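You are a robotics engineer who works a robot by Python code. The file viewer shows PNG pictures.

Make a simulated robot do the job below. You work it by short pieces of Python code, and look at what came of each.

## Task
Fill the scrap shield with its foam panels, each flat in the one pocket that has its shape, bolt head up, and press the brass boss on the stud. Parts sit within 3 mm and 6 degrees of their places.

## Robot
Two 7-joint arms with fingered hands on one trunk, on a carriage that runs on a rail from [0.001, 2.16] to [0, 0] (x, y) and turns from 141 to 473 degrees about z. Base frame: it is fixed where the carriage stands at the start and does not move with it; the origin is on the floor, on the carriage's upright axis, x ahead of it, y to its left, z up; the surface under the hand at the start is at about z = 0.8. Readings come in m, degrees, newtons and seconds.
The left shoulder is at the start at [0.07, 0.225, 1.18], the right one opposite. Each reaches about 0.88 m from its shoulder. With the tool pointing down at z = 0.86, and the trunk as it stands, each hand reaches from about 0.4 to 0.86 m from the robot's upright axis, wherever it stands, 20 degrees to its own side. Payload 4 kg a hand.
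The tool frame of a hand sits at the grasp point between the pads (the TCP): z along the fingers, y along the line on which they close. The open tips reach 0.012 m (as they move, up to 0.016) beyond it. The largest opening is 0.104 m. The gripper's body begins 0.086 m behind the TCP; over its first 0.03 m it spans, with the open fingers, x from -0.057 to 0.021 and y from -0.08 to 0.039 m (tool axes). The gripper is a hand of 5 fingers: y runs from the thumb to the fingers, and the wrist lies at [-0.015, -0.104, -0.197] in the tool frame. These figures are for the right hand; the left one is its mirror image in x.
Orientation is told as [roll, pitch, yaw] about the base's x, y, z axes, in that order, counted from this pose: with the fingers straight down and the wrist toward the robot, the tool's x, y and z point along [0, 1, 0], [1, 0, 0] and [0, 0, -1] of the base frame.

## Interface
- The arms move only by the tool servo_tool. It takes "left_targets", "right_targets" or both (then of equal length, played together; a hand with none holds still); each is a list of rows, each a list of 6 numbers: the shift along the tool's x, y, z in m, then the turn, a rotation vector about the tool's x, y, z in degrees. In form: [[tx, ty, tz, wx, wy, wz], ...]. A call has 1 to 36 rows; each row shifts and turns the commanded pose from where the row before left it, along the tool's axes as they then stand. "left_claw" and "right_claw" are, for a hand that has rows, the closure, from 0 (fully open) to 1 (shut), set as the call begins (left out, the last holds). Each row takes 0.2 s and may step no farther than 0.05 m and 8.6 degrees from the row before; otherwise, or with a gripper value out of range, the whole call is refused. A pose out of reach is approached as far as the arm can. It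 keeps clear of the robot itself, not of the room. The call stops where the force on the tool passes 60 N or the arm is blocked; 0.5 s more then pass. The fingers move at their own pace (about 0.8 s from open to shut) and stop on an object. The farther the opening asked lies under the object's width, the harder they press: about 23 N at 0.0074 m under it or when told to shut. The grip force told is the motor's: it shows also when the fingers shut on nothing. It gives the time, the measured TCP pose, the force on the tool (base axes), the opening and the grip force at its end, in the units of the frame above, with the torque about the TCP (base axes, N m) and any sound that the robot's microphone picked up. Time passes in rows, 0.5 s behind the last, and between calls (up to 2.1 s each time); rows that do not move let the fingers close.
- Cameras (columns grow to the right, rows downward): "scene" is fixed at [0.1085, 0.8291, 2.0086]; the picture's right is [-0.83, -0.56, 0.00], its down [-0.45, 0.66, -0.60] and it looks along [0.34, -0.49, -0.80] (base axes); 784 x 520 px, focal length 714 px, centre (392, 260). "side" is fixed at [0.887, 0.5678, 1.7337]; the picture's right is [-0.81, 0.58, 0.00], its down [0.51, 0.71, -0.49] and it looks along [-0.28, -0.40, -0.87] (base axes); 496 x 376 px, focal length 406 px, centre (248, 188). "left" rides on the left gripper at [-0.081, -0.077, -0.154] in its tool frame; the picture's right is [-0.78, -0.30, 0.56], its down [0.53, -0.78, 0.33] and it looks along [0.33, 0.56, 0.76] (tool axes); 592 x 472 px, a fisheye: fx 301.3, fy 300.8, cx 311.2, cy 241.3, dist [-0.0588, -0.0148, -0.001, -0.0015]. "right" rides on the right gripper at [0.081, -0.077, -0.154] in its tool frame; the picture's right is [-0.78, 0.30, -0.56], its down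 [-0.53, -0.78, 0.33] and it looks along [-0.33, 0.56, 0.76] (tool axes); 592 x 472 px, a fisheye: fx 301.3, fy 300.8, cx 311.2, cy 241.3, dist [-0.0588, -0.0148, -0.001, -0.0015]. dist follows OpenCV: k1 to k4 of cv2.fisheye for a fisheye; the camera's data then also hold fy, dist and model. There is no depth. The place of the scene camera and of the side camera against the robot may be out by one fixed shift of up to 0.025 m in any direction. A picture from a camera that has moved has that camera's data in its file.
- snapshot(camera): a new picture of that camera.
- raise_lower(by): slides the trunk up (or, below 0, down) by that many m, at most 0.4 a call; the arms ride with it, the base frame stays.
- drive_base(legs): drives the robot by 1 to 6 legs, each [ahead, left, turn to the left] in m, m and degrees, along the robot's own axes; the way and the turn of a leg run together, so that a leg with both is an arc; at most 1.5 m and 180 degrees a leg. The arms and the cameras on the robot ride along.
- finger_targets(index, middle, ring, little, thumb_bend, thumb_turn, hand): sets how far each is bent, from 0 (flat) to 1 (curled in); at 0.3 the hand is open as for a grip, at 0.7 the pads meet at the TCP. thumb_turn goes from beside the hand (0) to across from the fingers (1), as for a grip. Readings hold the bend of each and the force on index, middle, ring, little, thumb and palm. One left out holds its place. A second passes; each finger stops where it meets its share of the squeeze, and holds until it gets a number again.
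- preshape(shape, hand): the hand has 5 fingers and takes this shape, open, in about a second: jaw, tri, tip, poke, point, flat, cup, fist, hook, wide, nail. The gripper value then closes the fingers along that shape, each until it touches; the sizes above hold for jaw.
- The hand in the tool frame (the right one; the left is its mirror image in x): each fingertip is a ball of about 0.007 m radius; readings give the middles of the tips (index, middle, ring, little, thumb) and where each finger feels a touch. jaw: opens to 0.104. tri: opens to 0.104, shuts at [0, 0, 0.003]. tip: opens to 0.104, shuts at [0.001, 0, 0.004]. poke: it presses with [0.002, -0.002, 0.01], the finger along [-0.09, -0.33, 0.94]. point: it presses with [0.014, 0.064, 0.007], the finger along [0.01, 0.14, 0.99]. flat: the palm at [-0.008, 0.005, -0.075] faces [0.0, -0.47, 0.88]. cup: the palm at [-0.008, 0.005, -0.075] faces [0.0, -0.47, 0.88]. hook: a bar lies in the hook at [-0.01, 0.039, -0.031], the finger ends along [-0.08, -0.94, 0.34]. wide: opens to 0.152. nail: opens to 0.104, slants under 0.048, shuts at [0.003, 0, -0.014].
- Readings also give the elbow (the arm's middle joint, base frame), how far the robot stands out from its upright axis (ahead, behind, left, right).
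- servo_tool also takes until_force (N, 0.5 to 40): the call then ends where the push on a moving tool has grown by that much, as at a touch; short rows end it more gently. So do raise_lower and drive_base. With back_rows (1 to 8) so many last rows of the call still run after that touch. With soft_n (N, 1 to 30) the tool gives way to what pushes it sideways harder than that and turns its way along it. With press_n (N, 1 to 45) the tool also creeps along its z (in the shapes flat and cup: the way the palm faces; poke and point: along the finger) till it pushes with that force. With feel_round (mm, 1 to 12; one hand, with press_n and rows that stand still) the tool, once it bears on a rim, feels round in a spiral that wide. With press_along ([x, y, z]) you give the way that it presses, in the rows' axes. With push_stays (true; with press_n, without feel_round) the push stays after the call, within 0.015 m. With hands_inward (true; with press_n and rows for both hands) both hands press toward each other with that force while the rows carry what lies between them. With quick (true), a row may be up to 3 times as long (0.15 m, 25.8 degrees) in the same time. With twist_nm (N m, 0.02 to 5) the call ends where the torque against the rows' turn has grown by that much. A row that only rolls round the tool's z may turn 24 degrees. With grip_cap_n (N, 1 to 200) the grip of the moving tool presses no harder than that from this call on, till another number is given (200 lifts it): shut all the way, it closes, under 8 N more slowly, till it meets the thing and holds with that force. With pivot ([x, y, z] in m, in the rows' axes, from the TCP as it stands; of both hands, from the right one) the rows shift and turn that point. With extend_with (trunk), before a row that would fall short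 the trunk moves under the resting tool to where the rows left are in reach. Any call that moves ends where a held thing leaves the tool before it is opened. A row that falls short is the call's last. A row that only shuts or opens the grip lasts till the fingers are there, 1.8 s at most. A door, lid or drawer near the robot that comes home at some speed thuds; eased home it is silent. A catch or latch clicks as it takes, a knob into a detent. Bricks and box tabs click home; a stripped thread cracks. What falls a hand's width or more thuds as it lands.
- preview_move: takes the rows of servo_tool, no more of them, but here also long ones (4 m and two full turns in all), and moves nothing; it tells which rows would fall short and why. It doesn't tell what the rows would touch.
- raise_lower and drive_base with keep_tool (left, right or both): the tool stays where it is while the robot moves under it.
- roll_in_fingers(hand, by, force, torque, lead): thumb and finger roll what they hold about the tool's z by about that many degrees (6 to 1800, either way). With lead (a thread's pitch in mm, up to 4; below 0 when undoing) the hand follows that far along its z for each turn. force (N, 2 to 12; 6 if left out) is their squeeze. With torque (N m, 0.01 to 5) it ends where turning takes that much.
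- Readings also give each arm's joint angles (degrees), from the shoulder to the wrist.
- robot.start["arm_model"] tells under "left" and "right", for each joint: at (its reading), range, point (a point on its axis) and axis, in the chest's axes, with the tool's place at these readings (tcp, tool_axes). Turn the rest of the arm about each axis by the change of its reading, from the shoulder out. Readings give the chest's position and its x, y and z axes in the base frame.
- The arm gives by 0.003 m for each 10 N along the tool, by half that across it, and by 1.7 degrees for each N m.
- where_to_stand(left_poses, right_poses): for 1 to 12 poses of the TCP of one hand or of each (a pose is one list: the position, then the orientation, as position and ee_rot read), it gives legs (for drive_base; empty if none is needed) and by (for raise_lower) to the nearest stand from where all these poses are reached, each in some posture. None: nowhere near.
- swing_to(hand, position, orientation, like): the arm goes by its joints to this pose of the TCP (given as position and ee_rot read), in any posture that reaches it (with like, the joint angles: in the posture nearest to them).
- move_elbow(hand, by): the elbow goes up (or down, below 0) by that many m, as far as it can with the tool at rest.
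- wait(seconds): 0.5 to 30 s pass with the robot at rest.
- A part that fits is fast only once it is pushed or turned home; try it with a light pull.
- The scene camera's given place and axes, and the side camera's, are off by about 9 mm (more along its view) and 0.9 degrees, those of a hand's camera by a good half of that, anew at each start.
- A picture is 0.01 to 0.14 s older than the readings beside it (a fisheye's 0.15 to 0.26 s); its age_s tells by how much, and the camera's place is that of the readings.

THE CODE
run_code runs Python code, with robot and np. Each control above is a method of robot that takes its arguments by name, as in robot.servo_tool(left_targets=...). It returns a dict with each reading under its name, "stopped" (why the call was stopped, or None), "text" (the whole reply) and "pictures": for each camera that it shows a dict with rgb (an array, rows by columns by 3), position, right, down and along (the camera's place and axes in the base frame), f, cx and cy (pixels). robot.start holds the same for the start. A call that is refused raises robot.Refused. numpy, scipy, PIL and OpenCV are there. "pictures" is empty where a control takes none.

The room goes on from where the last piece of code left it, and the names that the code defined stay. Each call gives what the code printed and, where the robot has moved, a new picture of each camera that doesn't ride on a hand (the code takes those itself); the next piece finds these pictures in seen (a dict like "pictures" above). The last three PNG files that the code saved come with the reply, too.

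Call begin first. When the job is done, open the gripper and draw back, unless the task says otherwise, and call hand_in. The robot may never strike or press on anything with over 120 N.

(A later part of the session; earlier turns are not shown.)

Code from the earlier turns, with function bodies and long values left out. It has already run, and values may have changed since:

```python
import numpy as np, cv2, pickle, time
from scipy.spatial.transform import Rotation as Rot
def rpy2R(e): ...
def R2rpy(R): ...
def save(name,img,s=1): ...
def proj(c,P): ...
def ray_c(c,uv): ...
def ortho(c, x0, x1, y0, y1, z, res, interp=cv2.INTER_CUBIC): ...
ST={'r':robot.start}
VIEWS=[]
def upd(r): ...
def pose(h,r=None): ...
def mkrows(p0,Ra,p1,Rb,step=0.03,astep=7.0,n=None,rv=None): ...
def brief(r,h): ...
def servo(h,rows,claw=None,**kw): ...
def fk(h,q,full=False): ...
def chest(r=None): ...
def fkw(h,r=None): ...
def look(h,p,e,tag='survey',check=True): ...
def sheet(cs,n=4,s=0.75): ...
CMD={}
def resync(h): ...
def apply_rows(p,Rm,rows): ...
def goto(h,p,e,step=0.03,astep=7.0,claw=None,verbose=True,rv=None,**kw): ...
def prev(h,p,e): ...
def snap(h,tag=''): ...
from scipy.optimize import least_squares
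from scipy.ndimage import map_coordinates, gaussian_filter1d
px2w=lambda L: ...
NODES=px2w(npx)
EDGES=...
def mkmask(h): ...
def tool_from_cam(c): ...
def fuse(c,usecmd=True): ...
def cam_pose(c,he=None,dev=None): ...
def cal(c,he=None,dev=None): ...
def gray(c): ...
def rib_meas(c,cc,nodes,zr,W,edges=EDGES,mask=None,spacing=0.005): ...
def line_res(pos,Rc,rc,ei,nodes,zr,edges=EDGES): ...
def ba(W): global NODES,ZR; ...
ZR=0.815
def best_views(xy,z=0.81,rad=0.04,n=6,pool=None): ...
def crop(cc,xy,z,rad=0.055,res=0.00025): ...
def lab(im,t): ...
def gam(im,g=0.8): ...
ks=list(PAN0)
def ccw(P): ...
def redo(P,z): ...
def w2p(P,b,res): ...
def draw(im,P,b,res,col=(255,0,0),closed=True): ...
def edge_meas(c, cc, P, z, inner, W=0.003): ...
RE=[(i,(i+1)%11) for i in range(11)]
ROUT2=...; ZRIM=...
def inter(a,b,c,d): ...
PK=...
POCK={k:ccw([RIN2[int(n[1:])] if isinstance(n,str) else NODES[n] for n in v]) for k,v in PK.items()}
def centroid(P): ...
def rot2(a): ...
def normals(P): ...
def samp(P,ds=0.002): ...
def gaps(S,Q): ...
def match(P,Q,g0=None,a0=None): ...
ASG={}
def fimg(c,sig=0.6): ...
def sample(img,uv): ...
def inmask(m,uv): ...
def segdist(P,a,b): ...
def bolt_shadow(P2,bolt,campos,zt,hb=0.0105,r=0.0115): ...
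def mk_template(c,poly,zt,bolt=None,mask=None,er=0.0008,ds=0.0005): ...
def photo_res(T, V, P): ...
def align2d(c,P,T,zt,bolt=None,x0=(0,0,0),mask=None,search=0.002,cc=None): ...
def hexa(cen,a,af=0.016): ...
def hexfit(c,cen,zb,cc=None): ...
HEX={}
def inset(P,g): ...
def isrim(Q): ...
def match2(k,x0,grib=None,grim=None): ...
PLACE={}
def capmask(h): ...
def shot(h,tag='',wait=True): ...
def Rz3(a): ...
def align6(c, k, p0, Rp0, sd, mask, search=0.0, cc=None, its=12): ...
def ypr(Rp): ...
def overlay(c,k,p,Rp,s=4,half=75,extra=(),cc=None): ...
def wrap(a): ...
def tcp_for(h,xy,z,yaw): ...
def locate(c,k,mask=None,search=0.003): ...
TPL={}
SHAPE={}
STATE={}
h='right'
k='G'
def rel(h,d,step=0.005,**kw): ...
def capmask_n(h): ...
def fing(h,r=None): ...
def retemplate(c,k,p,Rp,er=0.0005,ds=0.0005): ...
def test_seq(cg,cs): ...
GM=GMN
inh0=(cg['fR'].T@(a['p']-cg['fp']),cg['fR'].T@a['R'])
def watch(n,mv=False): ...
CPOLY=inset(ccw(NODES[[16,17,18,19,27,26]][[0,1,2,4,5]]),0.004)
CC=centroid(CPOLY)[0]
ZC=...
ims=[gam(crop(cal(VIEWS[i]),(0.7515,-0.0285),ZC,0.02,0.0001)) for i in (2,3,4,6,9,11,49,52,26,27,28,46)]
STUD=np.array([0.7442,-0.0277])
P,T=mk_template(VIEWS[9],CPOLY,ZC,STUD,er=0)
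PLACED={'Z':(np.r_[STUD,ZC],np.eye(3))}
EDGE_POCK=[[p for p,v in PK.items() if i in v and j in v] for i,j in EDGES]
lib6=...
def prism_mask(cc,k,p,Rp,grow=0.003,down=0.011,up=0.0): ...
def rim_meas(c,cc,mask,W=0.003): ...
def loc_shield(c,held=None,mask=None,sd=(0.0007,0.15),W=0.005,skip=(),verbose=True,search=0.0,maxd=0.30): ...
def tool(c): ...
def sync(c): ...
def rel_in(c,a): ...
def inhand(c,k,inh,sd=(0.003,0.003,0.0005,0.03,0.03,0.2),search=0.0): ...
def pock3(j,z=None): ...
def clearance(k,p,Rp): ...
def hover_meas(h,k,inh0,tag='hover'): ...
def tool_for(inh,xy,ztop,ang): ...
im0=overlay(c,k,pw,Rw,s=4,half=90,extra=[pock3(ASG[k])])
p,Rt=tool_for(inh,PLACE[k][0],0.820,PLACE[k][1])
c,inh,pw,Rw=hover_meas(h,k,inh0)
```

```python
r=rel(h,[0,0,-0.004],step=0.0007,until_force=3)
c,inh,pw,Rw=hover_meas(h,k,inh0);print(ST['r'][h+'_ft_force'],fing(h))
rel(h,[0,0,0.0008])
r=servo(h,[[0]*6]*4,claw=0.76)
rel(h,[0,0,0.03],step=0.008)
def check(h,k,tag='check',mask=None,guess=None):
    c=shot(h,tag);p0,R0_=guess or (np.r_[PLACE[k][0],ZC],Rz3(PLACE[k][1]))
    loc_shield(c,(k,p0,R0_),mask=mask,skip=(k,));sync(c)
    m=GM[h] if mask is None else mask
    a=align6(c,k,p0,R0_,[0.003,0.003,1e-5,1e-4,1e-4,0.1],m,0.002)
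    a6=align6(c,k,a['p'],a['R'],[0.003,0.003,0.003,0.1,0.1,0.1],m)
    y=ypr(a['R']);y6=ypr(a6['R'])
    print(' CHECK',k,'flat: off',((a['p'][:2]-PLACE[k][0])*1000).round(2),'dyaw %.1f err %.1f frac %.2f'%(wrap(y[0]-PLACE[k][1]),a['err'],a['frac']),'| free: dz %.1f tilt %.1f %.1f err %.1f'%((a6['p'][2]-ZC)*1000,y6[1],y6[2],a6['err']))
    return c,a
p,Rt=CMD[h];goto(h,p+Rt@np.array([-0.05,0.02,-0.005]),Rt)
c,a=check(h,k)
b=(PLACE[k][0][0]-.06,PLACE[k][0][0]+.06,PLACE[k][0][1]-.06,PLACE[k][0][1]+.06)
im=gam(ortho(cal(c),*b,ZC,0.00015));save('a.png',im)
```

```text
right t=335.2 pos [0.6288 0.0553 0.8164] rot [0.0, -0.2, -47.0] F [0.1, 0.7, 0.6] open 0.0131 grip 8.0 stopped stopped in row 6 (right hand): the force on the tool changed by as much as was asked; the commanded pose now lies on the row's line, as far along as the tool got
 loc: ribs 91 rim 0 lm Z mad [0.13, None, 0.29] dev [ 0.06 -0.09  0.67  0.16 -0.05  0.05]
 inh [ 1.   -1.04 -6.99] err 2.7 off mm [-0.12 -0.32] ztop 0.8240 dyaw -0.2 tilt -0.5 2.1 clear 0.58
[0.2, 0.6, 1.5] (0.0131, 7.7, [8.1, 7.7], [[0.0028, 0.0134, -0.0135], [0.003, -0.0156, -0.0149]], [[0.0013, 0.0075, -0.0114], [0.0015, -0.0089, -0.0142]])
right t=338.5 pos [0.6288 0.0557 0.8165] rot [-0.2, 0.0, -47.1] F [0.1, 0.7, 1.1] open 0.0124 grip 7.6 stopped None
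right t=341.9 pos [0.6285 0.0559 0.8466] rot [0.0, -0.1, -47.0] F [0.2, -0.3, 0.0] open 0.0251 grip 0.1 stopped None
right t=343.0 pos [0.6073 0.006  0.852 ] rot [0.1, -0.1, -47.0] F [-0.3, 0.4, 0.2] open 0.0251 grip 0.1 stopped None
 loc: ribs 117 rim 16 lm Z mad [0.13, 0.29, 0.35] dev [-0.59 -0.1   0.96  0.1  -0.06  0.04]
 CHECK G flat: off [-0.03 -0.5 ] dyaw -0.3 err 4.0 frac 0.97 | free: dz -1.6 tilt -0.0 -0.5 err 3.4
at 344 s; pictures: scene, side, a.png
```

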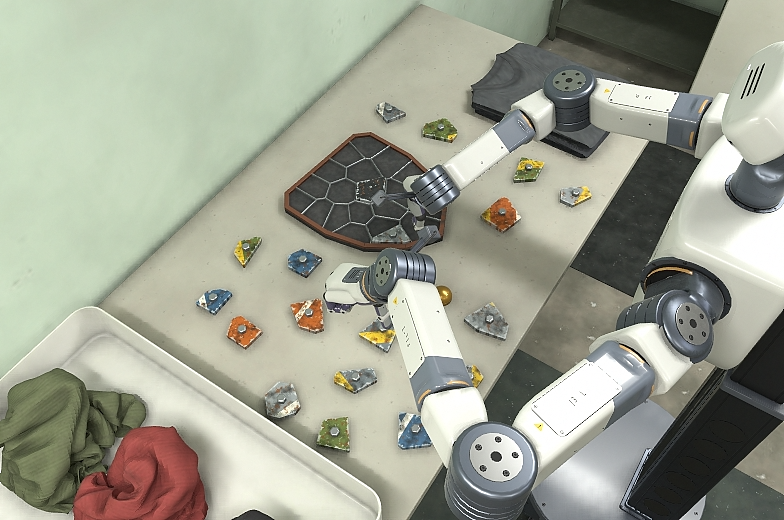

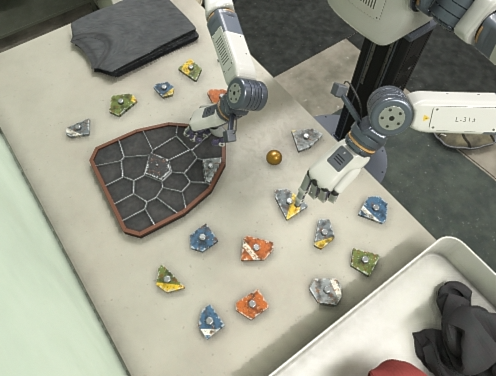

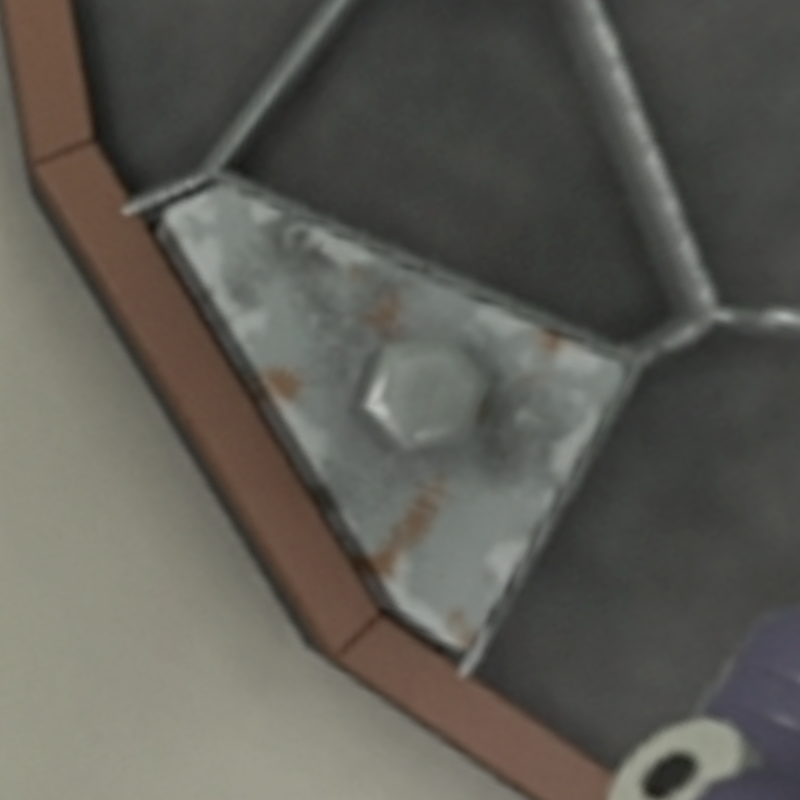

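```python
ZP=0.8233
lib7=r'''
ZCAR=0.872
def yaw_of(Rm): return R2rpy(Rm)[2]
def path_rows(p0,Ra,wps,step=0.03,astep=7.0):
    rows=[]
    for p,e in wps:
        Rb=rpy2R([0,0,e]) if np.ndim(e)==0 else e
        y0,y1=yaw_of(Ra),yaw_of(Rb)
        if abs(y1-y0)>150:
            pm=(p0+np.array(p))/2;Rm=rpy2R([0,0,(y0+y1)/2]);rows+=mkrows(p0,Ra,pm,Rm,step,astep);p0,Ra=pm,Rm
        rows+=mkrows(p0,Ra,np.array(p,float),Rb,step,astep);p0,Ra=np.array(p,float),Rb
    return rows
def feasible(h,wps):
    rows=path_rows(*CMD[h],wps,0.15,40)
    t=robot.preview_move(**{h+'_targets':rows})['text'];return t.startswith('every row'),t.split('\n')[0]
class Trouble(Exception): pass
def travel(h,wps,step=0.03,astep=7.0,**kw):
    ok,t=feasible(h,wps)
    if not ok: raise Trouble('not in reach: '+t)
    rows=path_rows(*CMD[h],wps,step,astep);r=servo(h,rows,**kw);CMD[h]=apply_rows(*CMD[h],rows)
    if r['stopped'] or 'short' in r['text']:
        resync(h);raise Trouble(str(r['stopped'])+str([l for l in r['text'].split('\n') if 'short' in l]))
    if np.linalg.norm(pose(h)[0]-CMD[h][0])>0.012: 
        resync(h);raise Trouble('off target')
    return r
def hand_yaws(k,lo=-135,hi=135):
    return [y for y in (HEX[k]+30+STATE[k][1])%60+60*np.arange(-3,3) if lo<=y<=hi]
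def up(h,z=ZCAR,step=0.008):
    p,Rm=CMD[h]
    if p[2]<z-0.001: goto(h,[p[0],p[1],z],Rm,step=step,verbose=False)
G={}
def pick(h,k,yaw,cap=8):
    xy,th=STATE[k];up(h)
    zt=max(ZCAR,CMD[h][0][2]) if False else ZCAR
    travel(h,[(tcp_for(h,xy,zt,yaw),yaw)],claw=0.75)
    travel(h,[(tcp_for(h,xy,0.832,yaw),yaw)],step=0.015)
    c=shot(h,'pre');a=locate(c,k,search=0.005);sync(c)
    if a is None or a['err']>10: raise Trouble('locate failed %s'%a)
    yaw=yaw+wrap(ypr(a['R'])[0]-th);STATE[k]=(a['p'][:2],ypr(a['R'])[0])
    goto(h,tcp_for(h,a['p'][:2],0.8135,yaw),[0,0,yaw],step=0.007,verbose=False)
    c=shot(h,'pre');a=locate(c,k,search=0.001);sync(c)
    goto(h,tcp_for(h,a['p'][:2],0.8085,yaw),[0,0,yaw],step=0.003,verbose=False)
    for i in range(3):
        r=goto(h,tcp_for(h,a['p'][:2],0.801,yaw),[0,0,yaw],step=0.001,until_force=2.0,verbose=False)
        if r[h+'_position'][2]<0.8065 or max(r[h+'_finger forces'])>0.6: break
    zt=r[h+'_position'][2]
    if zt>0.808: raise Trouble('touched high %.4f'%zt)
    r=servo(h,[[0]*6]*6,claw=1.0,grip_cap_n=cap,press_n=2)
    c=shot(h,'grip');a=locate(c,k,search=0.003);sync(c);inh0=rel_in(c,a);r=ST['r']
    print('pick',k,'yaw %.0f touch z %.4f'%(yaw,zt),'inh',(inh0[0]*1000).round(1),'dyaw %.1f err %.1f'%(wrap(ypr(a['R'])[0]-STATE[k][1]),a['err']),'open',r[h+'_opening'],'grip',r[h+'_grip_force'],'elbow',r[h+'_elbow'])
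    STATE[k]=(a['p'][:2],ypr(a['R'])[0]);TPL[k+'g']=retemplate(c,k,a['p'],a['R']);G[h]=dict(k=k,inh0=inh0,inh=inh0,t=r['time'],im=overlay(c,k,a['p'],a['R'],s=3,half=80))
    if not 0.009<r[h+'_opening']<0.0175: raise Trouble('odd opening')
    rel(h,[0,0,0.012],step=0.004,verbose=False)
    c=shot(h,'held');a,inh=inhand(c,k+'g',inh0,search=0.001);sync(c);G[h]['inh']=inh
    print(' lifted',(inh[0]*1000).round(1),np.round(ypr(a['R']),1),'err %.1f'%a['err'])
    if a['err']>5 or abs(inh[0][2]-inh0[0][2])>0.002: raise Trouble('not held well')
    up(h,step=0.012)
def release(h):
    servo(h,[[0]*6]*4,claw=0.76);rel(h,[0,0,0.006],step=0.003,verbose=False)
def setdown(h,xy,ang):
    k=G[h]['k'];inh=G[h]['inh']
    p,Rt=tool_for(inh,xy,ZCAR+0.007,ang);travel(h,[(p,Rt)],step=0.025,astep=6)
    p,Rt=tool_for(inh,xy,0.822,ang);travel(h,[(p,Rt)],step=0.012)
    c=shot(h,'held');a,inh=inhand(c,k+'g',G[h]['inh0'],search=0.001);sync(c)
    p,Rt=tool_for(inh,xy,0.815,ang);goto(h,p,Rt,step=0.004,verbose=False)
    for i in range(3):
        p,Rt=tool_for(inh,xy,0.808,ang);r=goto(h,p,Rt,step=0.001,until_force=2.0,verbose=False)
        if r[h+'_position'][2]<0.806:break
    z=r[h+'_position'][2];release(h);up(h,0.835)
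    STATE[k]=(np.array(xy),ang);c=shot(h,'put');a=locate(c,k,search=0.003);sync(c);STATE[k]=(a['p'][:2],ypr(a['R'])[0]);del G[h]
    print('set down',k,'z %.4f'%z,STATE[k][0].round(4),'%.1f err %.1f'%(STATE[k][1],a['err']));up(h)
def hover_meas(h,k,inh0,tag='hover',verbose=False):
    c=shot(h,tag);a,inh=inhand(c,k+'g',inh0,search=0.001)
    if a['err']>7: raise Trouble('held panel not tracked %.1f'%a['err'])
    loc_shield(c,(k,a['p'],a['R']),verbose=verbose);sync(c);G[h]['inh']=inh
    p,Rt=tool(c);pw=p+Rt@inh[0];Rw=Rt@inh[1];y=ypr(Rw);pb=pw+Rw@np.array([0,0,-0.006])
    off=pb[:2]-PLACE[k][0];dy=wrap(y[0]-PLACE[k][1])
    print(' t+%.0f'%(ST['r']['time']-G[h]['t']),'inh',(inh[0]*1000).round(1),'err %.1f'%a['err'],'off',(off*1000).round(2),'ztop %.4f'%pw[2],'dyaw %.1f tilt %.1f %.1f'%(dy,y[1],y[2]))
    return c,inh,pw,Rw,off,dy
def place(h,go=True):
    k=G[h]['k'];inh=G[h]['inh'];inh0=G[h]['inh0'];xy,ang=PLACE[k]
    if go:
        p,Rt=tool_for(inh,xy,ZCAR+0.007,ang);travel(h,[(p,Rt)],step=0.025,astep=6)
        p,Rt=tool_for(inh,xy,0.846,ang);travel(h,[(p,Rt)],step=0.012)
        dt=ST['r']['time']-G[h]['t']
        if dt<25: upd(robot.wait(seconds=max(0.5,25-dt)))
    c,inh,pw,Rw,off,dy=hover_meas(h,k,inh0,verbose=True)
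    for i in range(5):
        p,Rt=tool_for(inh,xy,0.8365 if i==0 else 0.8325,ang);goto(h,p,Rt,step=0.004,verbose=False)
        c,inh,pw,Rw,off,dy=hover_meas(h,k,inh0)
        if i>0 and np.linalg.norm(off)<0.0007 and abs(dy)<0.7: break
    im0=overlay(c,k,pw,Rw,s=3,half=80,extra=[pock3(ASG[k])])
    for i in range(3):
        p,Rt=tool_for(inh,xy,0.8195,ang);r=goto(h,p,Rt,step=0.001,until_force=2.5,verbose=False)
        c,inh,pw,Rw,off,dy=hover_meas(h,k,inh0)
        if pw[2]<0.8252: break
        if i<2: rel(h,[0,0,0.002],verbose=False)
    y=ypr(Rw);G[h]['ims']=[G[h]['im'],im0,overlay(c,k,pw,Rw,s=3,half=80,extra=[pock3(ASG[k])])]
    if pw[2]>0.8252 or max(abs(y[1]),abs(y[2]))>4: save('a.png',np.hstack(G[h]['ims']));raise Trouble('not seated')
    return finish(h)
def check(h,k,tag='check',mask=None):
    c=shot(h,tag);p0,R0_=(np.r_[PLACE[k][0],ZP],Rz3(PLACE[k][1]))
    loc_shield(c,(k,p0,R0_),mask=mask,skip=(k,));sync(c)
    m=GM[h] if mask is None else mask
    a=align6(c,k,p0,R0_,[0.003,0.003,1e-5,1e-4,1e-4,0.1],m,0.002)
    a6=align6(c,k,a['p'],a['R'],[0.003,0.003,0.003,0.1,0.1,0.1],m)
    y=ypr(a['R']);y6=ypr(a6['R'])
    print(' CHECK',k,'flat: off',((a['p'][:2]-PLACE[k][0])*1000).round(2),'dyaw %.1f err %.1f frac %.2f'%(wrap(y[0]-PLACE[k][1]),a['err'],a['frac']),'| free: dz %.1f tilt %.1f %.1f err %.1f'%((a6['p'][2]-ZP)*1000,y6[1],y6[2],a6['err']))
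    return c,a
def finish(h):
    k=G[h]['k'];release(h);up(h,0.86);ims=G[h]['ims'];del G[h]
    p,Rt=CMD[h];q=p+Rt@np.array([-0.035 if h=='right' else 0.035,0.0,0]);
    if feasible(h,[(q,Rt)])[0]: travel(h,[(q,Rt)])
    c,a=check(h,k);PLACED[k]=(a['p'],a['R']);xy=PLACE[k][0]
    ims=ims+[lab(gam(ortho(cal(c),xy[0]-.06,xy[0]+.06,xy[1]-.06,xy[1]+.06,ZP,0.00025)),k)]
    up(h);return np.hstack([cv2.resize(i,(480,480)) for i in ims])
def options(h,k,lo=-135,hi=135):
    out=[]
    for y in hand_yaws(k,lo,hi):
        xy=STATE[k][0];w=[(tcp_for(h,xy,ZCAR,y),y),(tcp_for(h,xy,0.80,y),y),(tcp_for(h,xy,ZCAR,y),y)]
        ok,t=feasible(h,w)
        if not ok: continue
        y2=wrap(y+PLACE[k][1]-STATE[k][1]);q=PLACE[k][0]
        ok2,t=feasible(h,w+[(tcp_for(h,q,ZCAR,y2),y2),(tcp_for(h,q,0.812,y2),y2)])
        out.append((round(float(y),1),round(float(y2),1),ok2))
    return out
'''
open('lib7.py','w').write(lib7);exec(lib7)
a=align6(c,k,a['p']*[1,1,0]+[0,0,ZP],a['R'],[0.003,0.003,1e-5,1e-4,1e-4,0.1],GM[h]);PLACED['G']=(a['p'],a['R'])
up(h)
for kk in 'BCDEFH': print(kk,options('right',kk))
```

```text
B [(-91.8, 86.1, False), (-31.8, 146.1, False)]
C [(-126.8, -90.0, False), (-66.8, -30.0, True), (-6.8, 30.0, True)]
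D [(-119.2, 142.3, False), (-59.2, -157.7, False), (0.8, -97.7, False)]
E [(-80.0, -121.5, False), (40.0, -1.5, True)]
F [(-106.3, 76.6, False), (-46.3, 136.6, False), (13.7, -163.4, False)]
H [(-21.6, 104.8, False), (38.4, 164.8, False), (98.4, -135.2, False)]
at 357 s; pictures: scene, side
```

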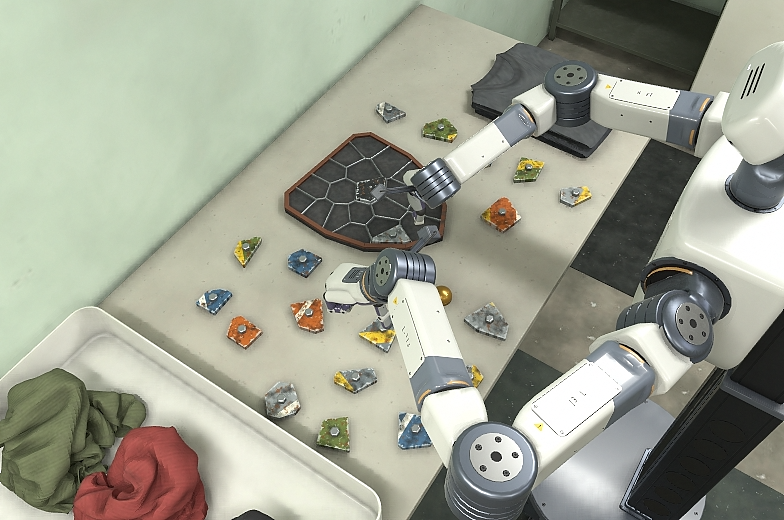

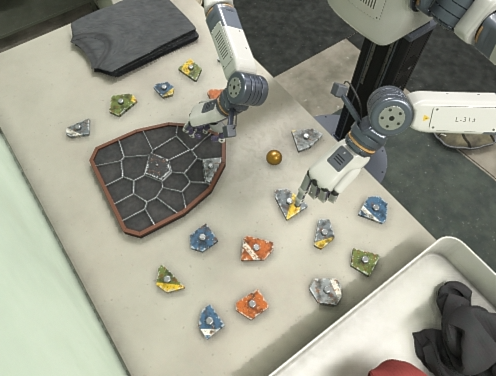

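```python
pick('right','C',-66.8)
im=place('right');save('a.png',im)
```

```text
pick C yaw -67 touch z 0.8047 inh [ 1.6 -1.1 -6.5] dyaw -1.4 err 5.8 open 0.0131 grip 8.0 elbow [0.3397, -0.4169, 1.1007]
 lifted [ 1.5 -1.1 -6.6] [-0.5  0.8  0.8] err 1.5
 loc: ribs 111 rim 7 lm G mad [0.14, 0.06, 0.1] dev [ 0.87 -0.17  0.15  0.06 -0.1   0.07]
 t+26 inh [ 2.  -1.8 -7.1] err 3.2 off [-2.15  1.46] ztop 0.8463 dyaw -0.9 tilt 0.9 1.4
 t+30 inh [ 2.  -1.8 -7.1] err 3.4 off [ 0.67 -0.36] ztop 0.8361 dyaw 0.1 tilt 1.4 1.5
 t+33 inh [ 2.  -1.8 -7. ] err 3.5 off [0.13 0.5 ] ztop 0.8331 dyaw 0.1 tilt 1.4 1.6
 t+39 inh [ 1.9 -1.6 -6.8] err 3.4 off [0.51 0.35] ztop 0.8236 dyaw 0.1 tilt 0.5 0.5
 loc: ribs 113 rim 38 lm ZG mad [0.15, 0.09, 0.11] dev [ 0.34 -0.    0.14 -0.03 -0.06  0.09]
 CHECK C flat: off [ 0.61 -0.05] dyaw 0.3 err 3.8 frac 0.95 | free: dz -0.7 tilt -0.2 -0.7 err 3.7
at 427 s; pictures: scene, side, a.png
```

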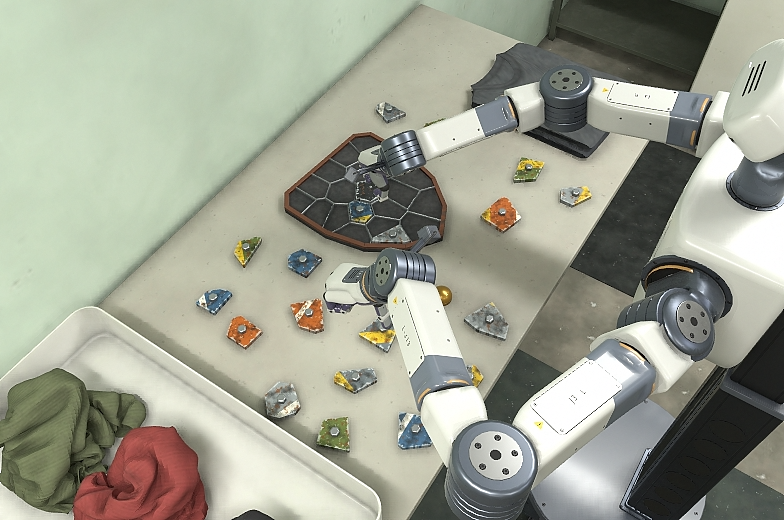

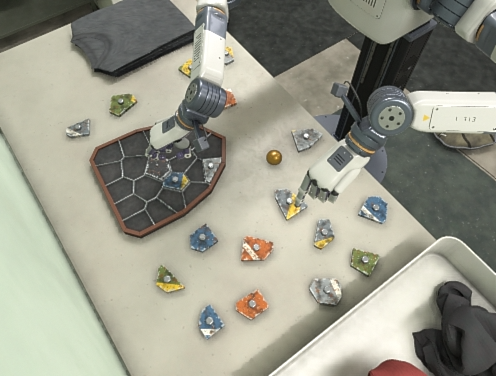

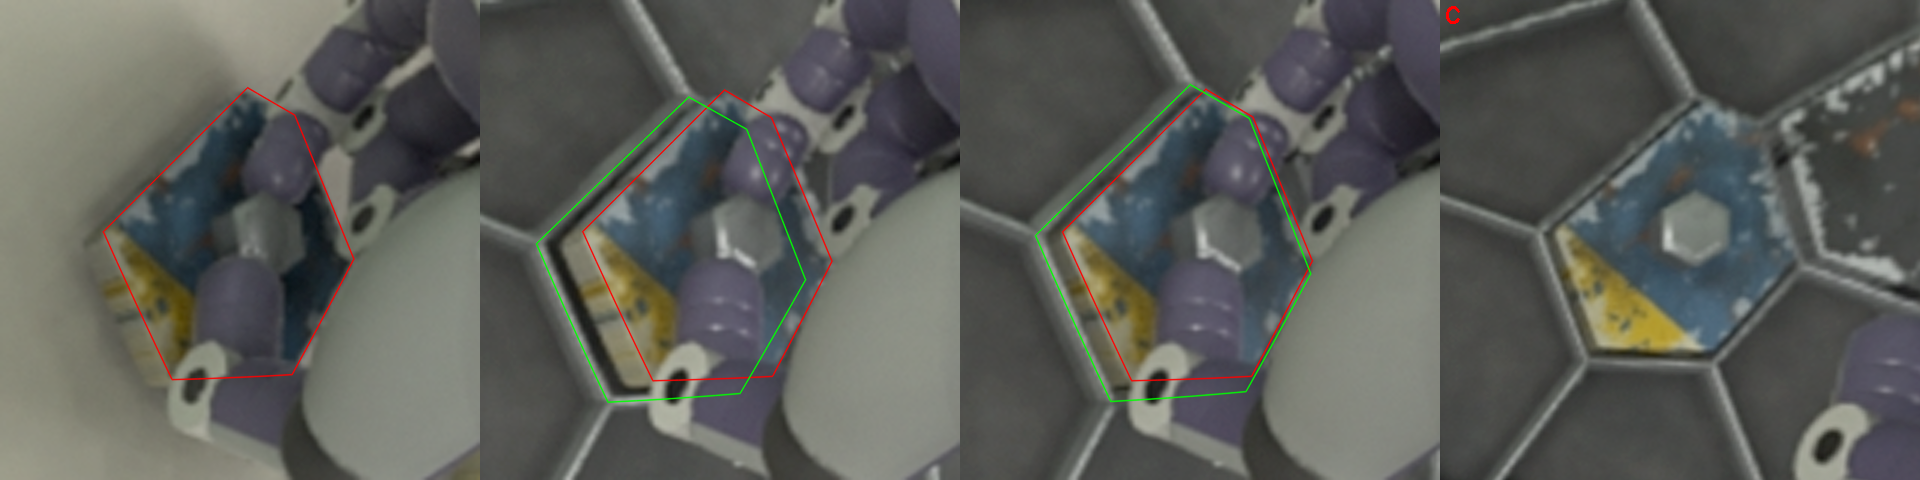

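```python
print(options('right','E'))
pick('right','E',40.0)
im=place('right');save('a.png',im)
```

```text
[(-80.0, -121.5, False), (40.0, -1.5, True)]
pick E yaw 40 touch z 0.8050 inh [ 2.3 -1.5 -7. ] dyaw -0.2 err 4.8 open 0.0133 grip 8.0 elbow [0.1005, -0.5632, 1.1631]
 lifted [ 2.4 -1.4 -7.1] [-0.2 -0.3  1.1] err 1.7
 loc: ribs 87 rim 64 lm GC mad [0.12, 0.11, 0.1] dev [ 0.21  0.59  0.13 -0.02 -0.15  0.07]
 t+26 inh [ 2.1 -1.5 -6.2] err 4.0 off [0.88 0.68] ztop 0.8461 dyaw -0.0 tilt 1.8 1.6
 t+30 inh [ 2.1 -1.7 -6.2] err 3.3 off [-0.07 -0.01] ztop 0.8367 dyaw -0.3 tilt 1.3 1.0
 t+33 inh [ 2.1 -1.7 -6.3] err 2.9 off [-0.15 -0.13] ztop 0.8325 dyaw -0.5 tilt 0.8 0.9
 t+39 inh [ 2.1 -1.9 -6.5] err 2.2 off [-0.62  0.12] ztop 0.8235 dyaw -0.1 tilt 0.2 0.8
 loc: ribs 70 rim 89 lm ZGC mad [0.09, 0.1, 0.09] dev [-0.55  0.36 -0.19  0.02 -0.14 -0.01]
 CHECK E flat: off [ 0.16 -0.27] dyaw -0.1 err 5.0 frac 0.96 | free: dz -1.0 tilt 0.4 -0.3 err 4.7
at 500 s; pictures: scene, side, a.png
```

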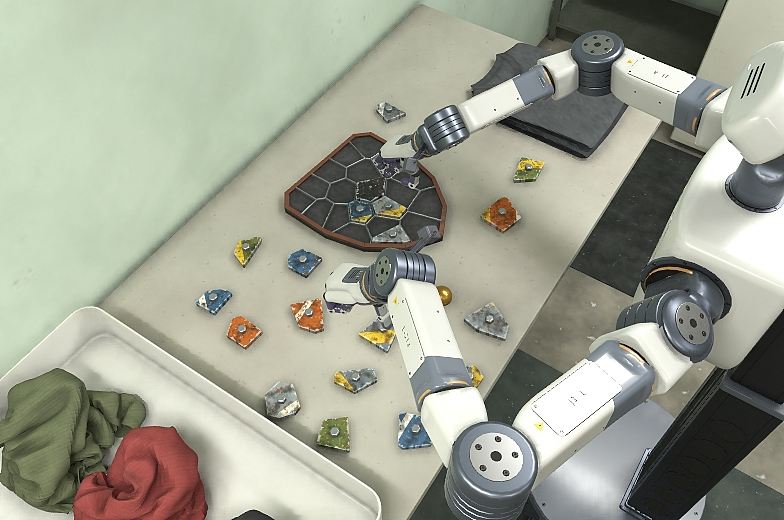

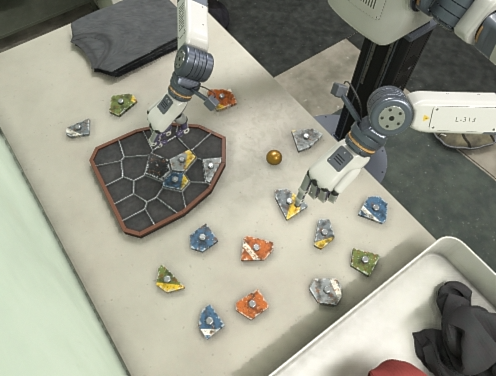

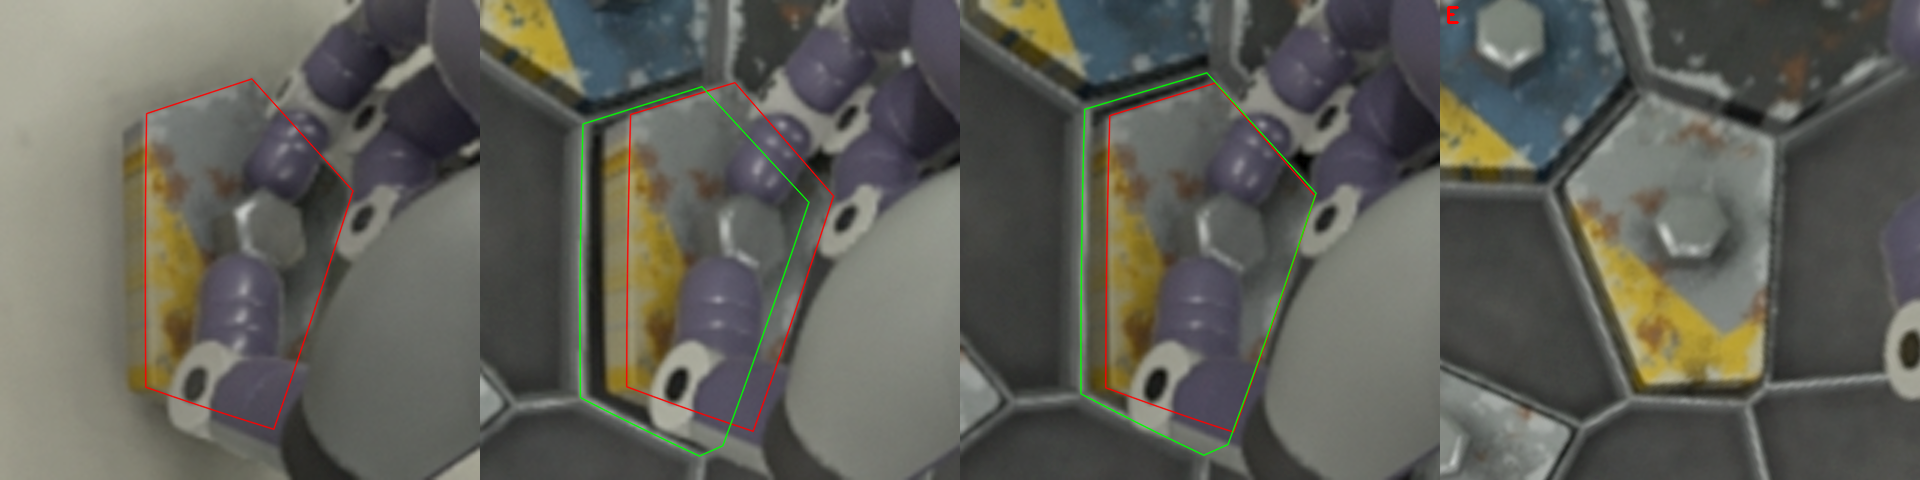

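```python
pick('right','D',0.8)
setdown('right',(0.54,-0.26),-61)
o=options('right','D',-70,45);print(o)
y=[a for a in o if a[2]];y=min(y,key=lambda a:abs(a[1]+20))[0]
pick('right','D',y)
im=place('right');save('a.png',im)
```

```text
pick D yaw 1 touch z 0.8040 inh [ 2.7 -2.  -6.9] dyaw -1.1 err 3.9 open 0.013 grip 7.9 elbow [0.2006, -0.537, 1.1327]
 lifted [ 2.3 -1.8 -6.7] [-0.  -0.8  2. ] err 1.3
set down D z 0.8037 [ 0.5406 -0.2607] -61.4 err 3.7
[(-60.6, -97.7, False), (-0.6, -37.7, True)]
pick D yaw -1 touch z 0.8043 inh [ 2.8 -2.9 -6.2] dyaw 0.5 err 4.3 open 0.0113 grip 8.5 elbow [0.2514, -0.5086, 1.127]
 lifted [ 2.1 -3.2 -6.3] [-58.2  -0.4   1.2] err 1.6
 loc: ribs 147 rim 52 lm ZGCE mad [0.1, 0.25, 0.1] dev [-0.09  0.01 -0.52  0.09 -0.08 -0.02]
 t+26 inh [ 2.9 -3.3 -6.3] err 1.7 off [0.09 1.64] ztop 0.8442 dyaw -0.3 tilt 0.9 -0.5
 t+30 inh [ 3.2 -3.2 -6.2] err 1.8 off [ 0.49 -0.24] ztop 0.8363 dyaw -2.1 tilt 1.9 -0.6
 t+33 inh [ 2.7 -3.4 -6.3] err 1.8 off [-0.78  0.31] ztop 0.8334 dyaw 3.6 tilt 1.6 -0.3
 t+37 inh [ 3.2 -3.3 -6.3] err 1.8 off [ 0.21 -0.01] ztop 0.8324 dyaw -3.2 tilt 2.1 -0.8
 t+40 inh [ 3.  -3.4 -6.3] err 1.7 off [-0.19  0.03] ztop 0.8323 dyaw 1.1 tilt 2.4 -0.7
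 t+44 inh [ 3.  -3.4 -6.4] err 1.6 off [-0.21 -0.08] ztop 0.8323 dyaw 0.4 tilt 2.7 -0.4
 t+50 inh [ 2.9 -3.4 -6.3] err 2.0 off [ 0.42 -0.2 ] ztop 0.8227 dyaw 0.0 tilt 1.1 -0.9
 loc: ribs 150 rim 34 lm ZGCE mad [0.1, 0.14, 0.03] dev [-0.72 -0.21 -0.7   0.14 -0.11  0.03]
 CHECK D flat: off [-0.49  0.28] dyaw -0.3 err 6.9 frac 0.97 | free: dz 0.4 tilt 0.8 0.0 err 6.9
at 624 s; pictures: scene, side, a.png
```

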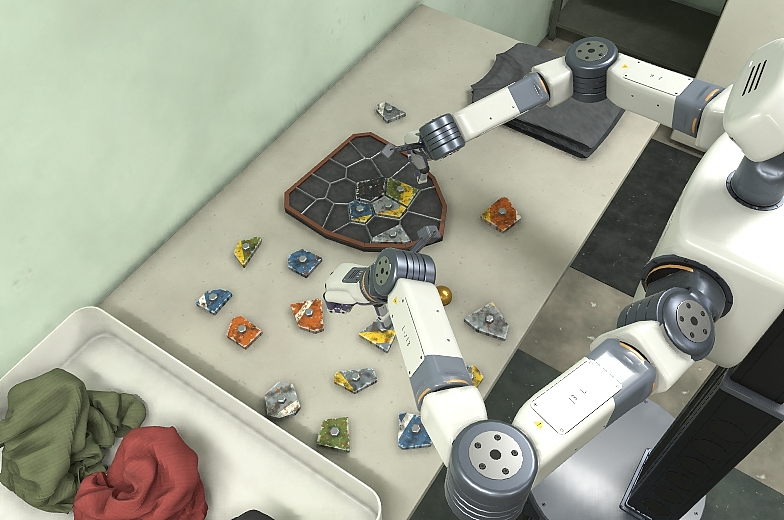

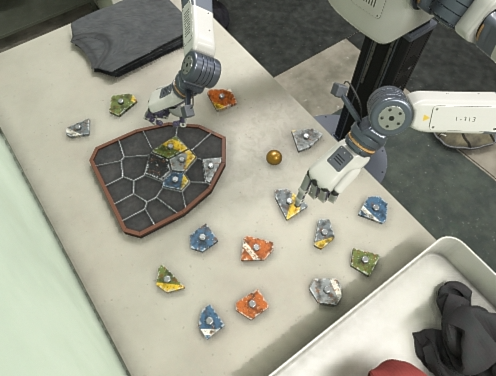

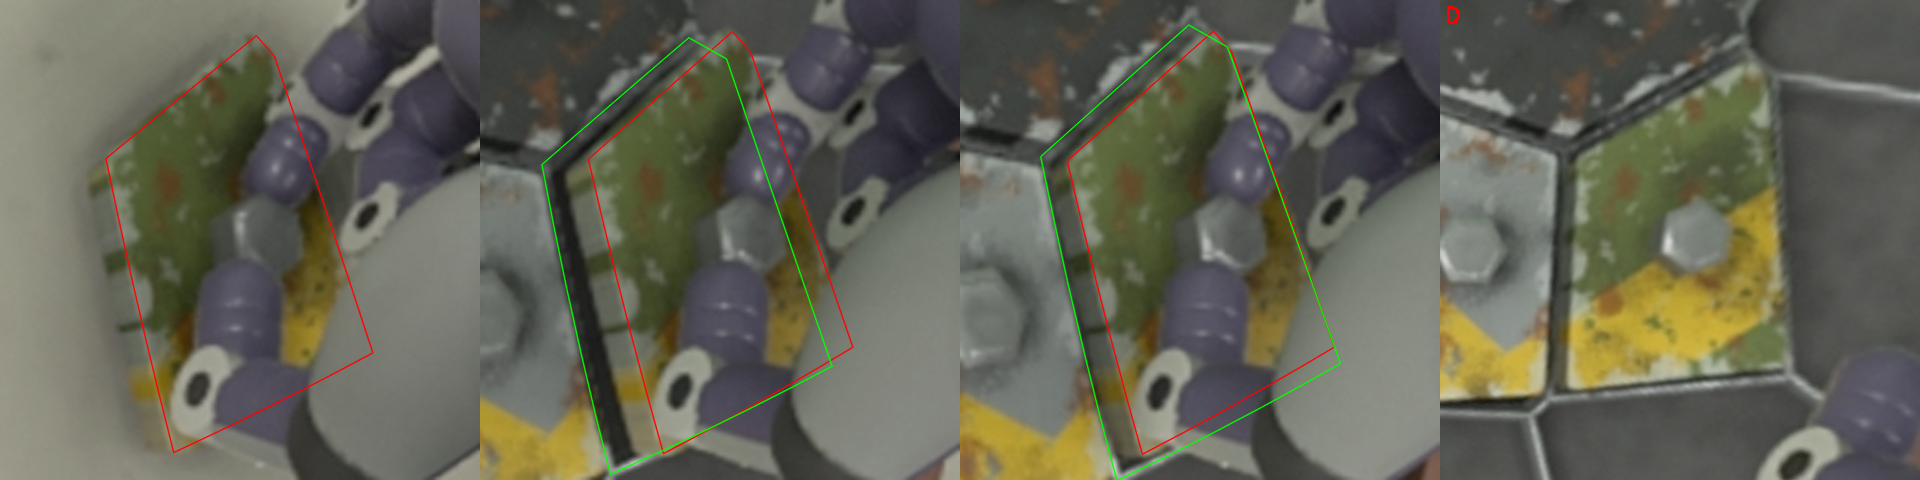

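```python
def do_panel(h,k,stage,prange,srange,pref,maxstage=3,pickrange=None):
    """prange: allowed place yaws, srange: allowed yaws at the staging spot"""
    for it in range(maxstage+1):
        o=options(h,k,*(pickrange or srange));print(k,o)
        d=[a for a in o if a[2] and prange[0]<=a[1]<=prange[1]]
        if d:
            y=min(d,key=lambda a:abs(a[1]-pref))[0];pick(h,k,y);return place(h)
        if not o: raise Trouble('no pick')
        rem=wrap(PLACE[k][1]-STATE[k][1]);best=None
        for y,_,_ in o:
            for y2 in np.arange(srange[0],srange[1]+1,3.):
                r2=wrap(rem-(y2-y))
                # best regrip afterwards
                sc=min([abs(wrap(yy+r2)-pref)+0.3*abs(yy-pref)+(0 if prange[0]+5<=wrap(yy+r2)<=prange[1]-5 else 200) for yy in y2+60*np.arange(-3,4) if srange[0]+3<=yy<=srange[1]-3])+0.3*abs(y2-pref)+0.2*abs(y-pref)
                if best is None or sc<best[0]:best=(sc,y,y2)
        _,y,y2=best;xy=STATE[k][0];print(' stage',y,y2)
        ok,t=feasible(h,[(tcp_for(h,xy,ZCAR,y),y),(tcp_for(h,xy,0.80,y),y),(tcp_for(h,xy,ZCAR,y),y),(tcp_for(h,stage,ZCAR,y2),y2),(tcp_for(h,stage,0.80,y2),y2)])
        if not ok: raise Trouble(t)
        th=STATE[k][1];pick(h,k,y);setdown(h,stage,wrap(th+y2-y))
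    raise Trouble('too many stages')
im=do_panel('right','F',(0.47,-0.13),(-60,15),(-85,50),-20);save('a.png',im)
```

```text
F [(-46.3, 136.6, False), (13.7, -163.4, False)]
 stage 13.7 -85.0
pick F yaw 14 touch z 0.8046 inh [ 3.3 -2.5 -6.2] dyaw -0.6 err 4.0 open 0.0119 grip 8.2 elbow [0.2976, -0.4689, 1.1118]
 lifted [ 2.2 -2.6 -6.6] [ 5.  -1.6  2.3] err 1.6
set down F z 0.8041 [ 0.4697 -0.1299] -99.2 err 3.3
F [(-25.5, -103.4, False), (34.5, -43.4, True)]
pick F yaw 35 touch z 0.8052 inh [ 2.2 -1.2 -5.8] dyaw 2.4 err 5.2 open 0.0126 grip 8.3 elbow [0.3063, -0.4754, 1.1515]
 lifted [ 2.3 -1.2 -6.1] [-97.   -0.3   1.3] err 1.6
 loc: ribs 88 rim 41 lm ZCED mad [0.12, 0.13, 0.05] dev [-0.41  0.23 -0.15  0.06 -0.05 -0.05]
 t+26 inh [ 1.3 -0.8 -4.9] err 5.6 off [-0.37 -1.88] ztop 0.8464 dyaw 0.9 tilt 1.4 -0.5
 t+30 inh [ 1.4 -0.9 -5. ] err 5.4 off [-0.38  0.29] ztop 0.8367 dyaw -0.0 tilt 1.6 -0.4
 t+34 inh [ 1.3 -0.8 -4.8] err 5.6 off [ 0.11 -0.36] ztop 0.8322 dyaw -0.0 tilt 2.1 -0.2
 t+40 inh [ 1.3 -0.6 -4.6] err 6.0 off [ 0.61 -0.31] ztop 0.8213 dyaw -0.1 tilt 0.5 -0.9
 loc: ribs 68 rim 36 lm ZCED mad [0.13, 0.06, 0.04] dev [-0.02  0.13 -0.25 -0.   -0.01 -0.01]
 CHECK F flat: off [ 0.66 -0.39] dyaw -0.1 err 4.6 frac 0.97 | free: dz -1.1 tilt 0.2 -0.1 err 4.1
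at 743 s; pictures: scene, side, a.png
```

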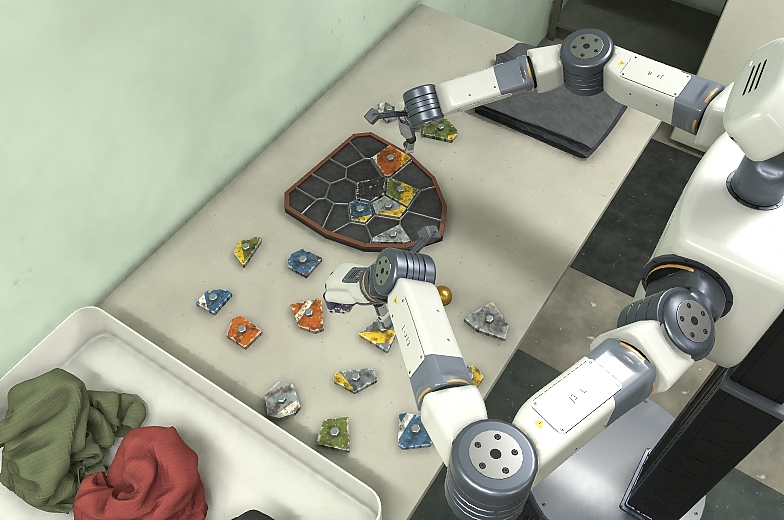

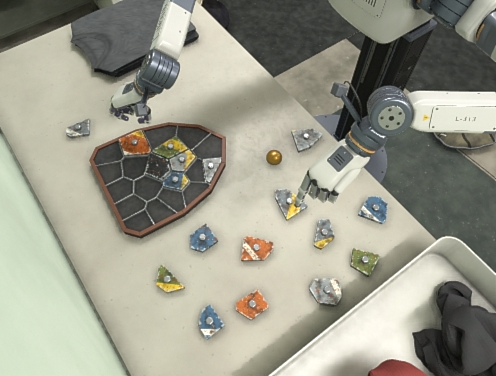

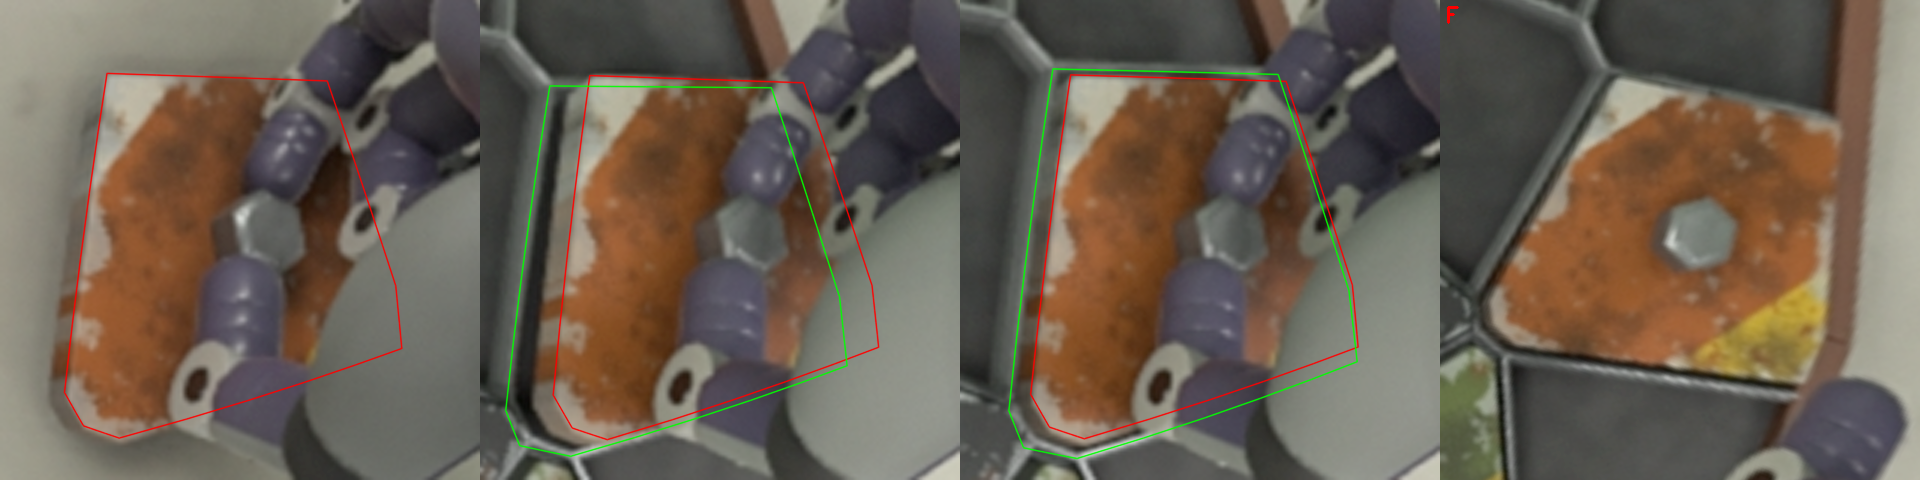

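```python
def inhand(c,k,inh,sd=(0.003,0.003,0.00015,0.02,0.02,0.2),search=0.0):
    p,Rt=tool(c);a=align6(c,k,p+Rt@inh[0],Rt@inh[1],sd,GM[c['hand']],search);return a,rel_in(c,a)
im=do_panel('right','B',(0.47,-0.13),(-60,25),(-85,50),-20);save('a.png',im)
```

```text
B [(-31.8, 146.1, False)]
 stage -31.8 38.0
pick B yaw -32 touch z 0.8039 inh [ 2.5 -1.9 -6.5] dyaw -0.9 err 4.8 open 0.0127 grip 8.3 elbow [0.3614, -0.392, 1.1301]
 lifted [ 2.5 -1.8 -6.5] [-1.1  0.2  1.2] err 1.1
set down B z 0.8052 [ 0.4696 -0.1301] 69.0 err 4.5
B [(-82.8, 26.1, True), (-22.8, 86.1, False), (37.2, 146.1, False)]
 stage -82.8 -1.0
pick B yaw -83 touch z 0.8045 inh [ 3.4 -1.3 -6.4] dyaw -0.2 err 4.9 open 0.0124 grip 7.9 elbow [0.4047, -0.3022, 1.1598]
 lifted [ 3.3 -1.4 -6.4] [69.5  1.6  0.8] err 1.4
set down B z 0.8039 [ 0.4698 -0.1296] 150.9 err 3.2
B [(-60.9, -33.9, True), (-0.9, 26.1, True)]
pick B yaw -61 touch z 0.8047 inh [ 2.2 -1.2 -6.5] dyaw -0.4 err 3.8 open 0.0124 grip 8.1 elbow [0.393, -0.3306, 1.1493]
 lifted [ 1.6 -1.1 -6.4] [153.7   1.6   2.3] err 1.6
 loc: ribs 33 rim 13 lm ZGCED mad [0.09, 0.05, 0.07] dev [-0.21  0.17 -0.01  0.16  0.01 -0.01]
 t+26 inh [ 2.8 -1.1 -6.4] err 3.6 off [1.73 1.48] ztop 0.8456 dyaw -2.8 tilt 1.0 0.5
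 t+30 inh [ 2.7 -1.1 -6.3] err 3.5 off [-0.44 -0.06] ztop 0.8366 dyaw -0.5 tilt 0.8 0.8
 t+33 inh [ 2.7 -1.1 -6.4] err 3.6 off [ 0.1  -0.51] ztop 0.8322 dyaw 0.0 tilt 0.9 0.8
 t+39 inh [ 2.7 -1.  -6.3] err 3.5 off [ 0.51 -0.56] ztop 0.8231 dyaw 0.1 tilt 0.2 0.0
 loc: ribs 25 rim 20 lm ZGCED mad [0.1, 0.14, 0.05] dev [-0.15  0.2   0.22  0.14 -0.09  0.03]
 CHECK B flat: off [ 0.77 -0.74] dyaw -0.1 err 6.7 frac 0.97 | free: dz -1.3 tilt 1.0 -0.2 err 5.9
at 903 s; pictures: scene, side, a.png
```

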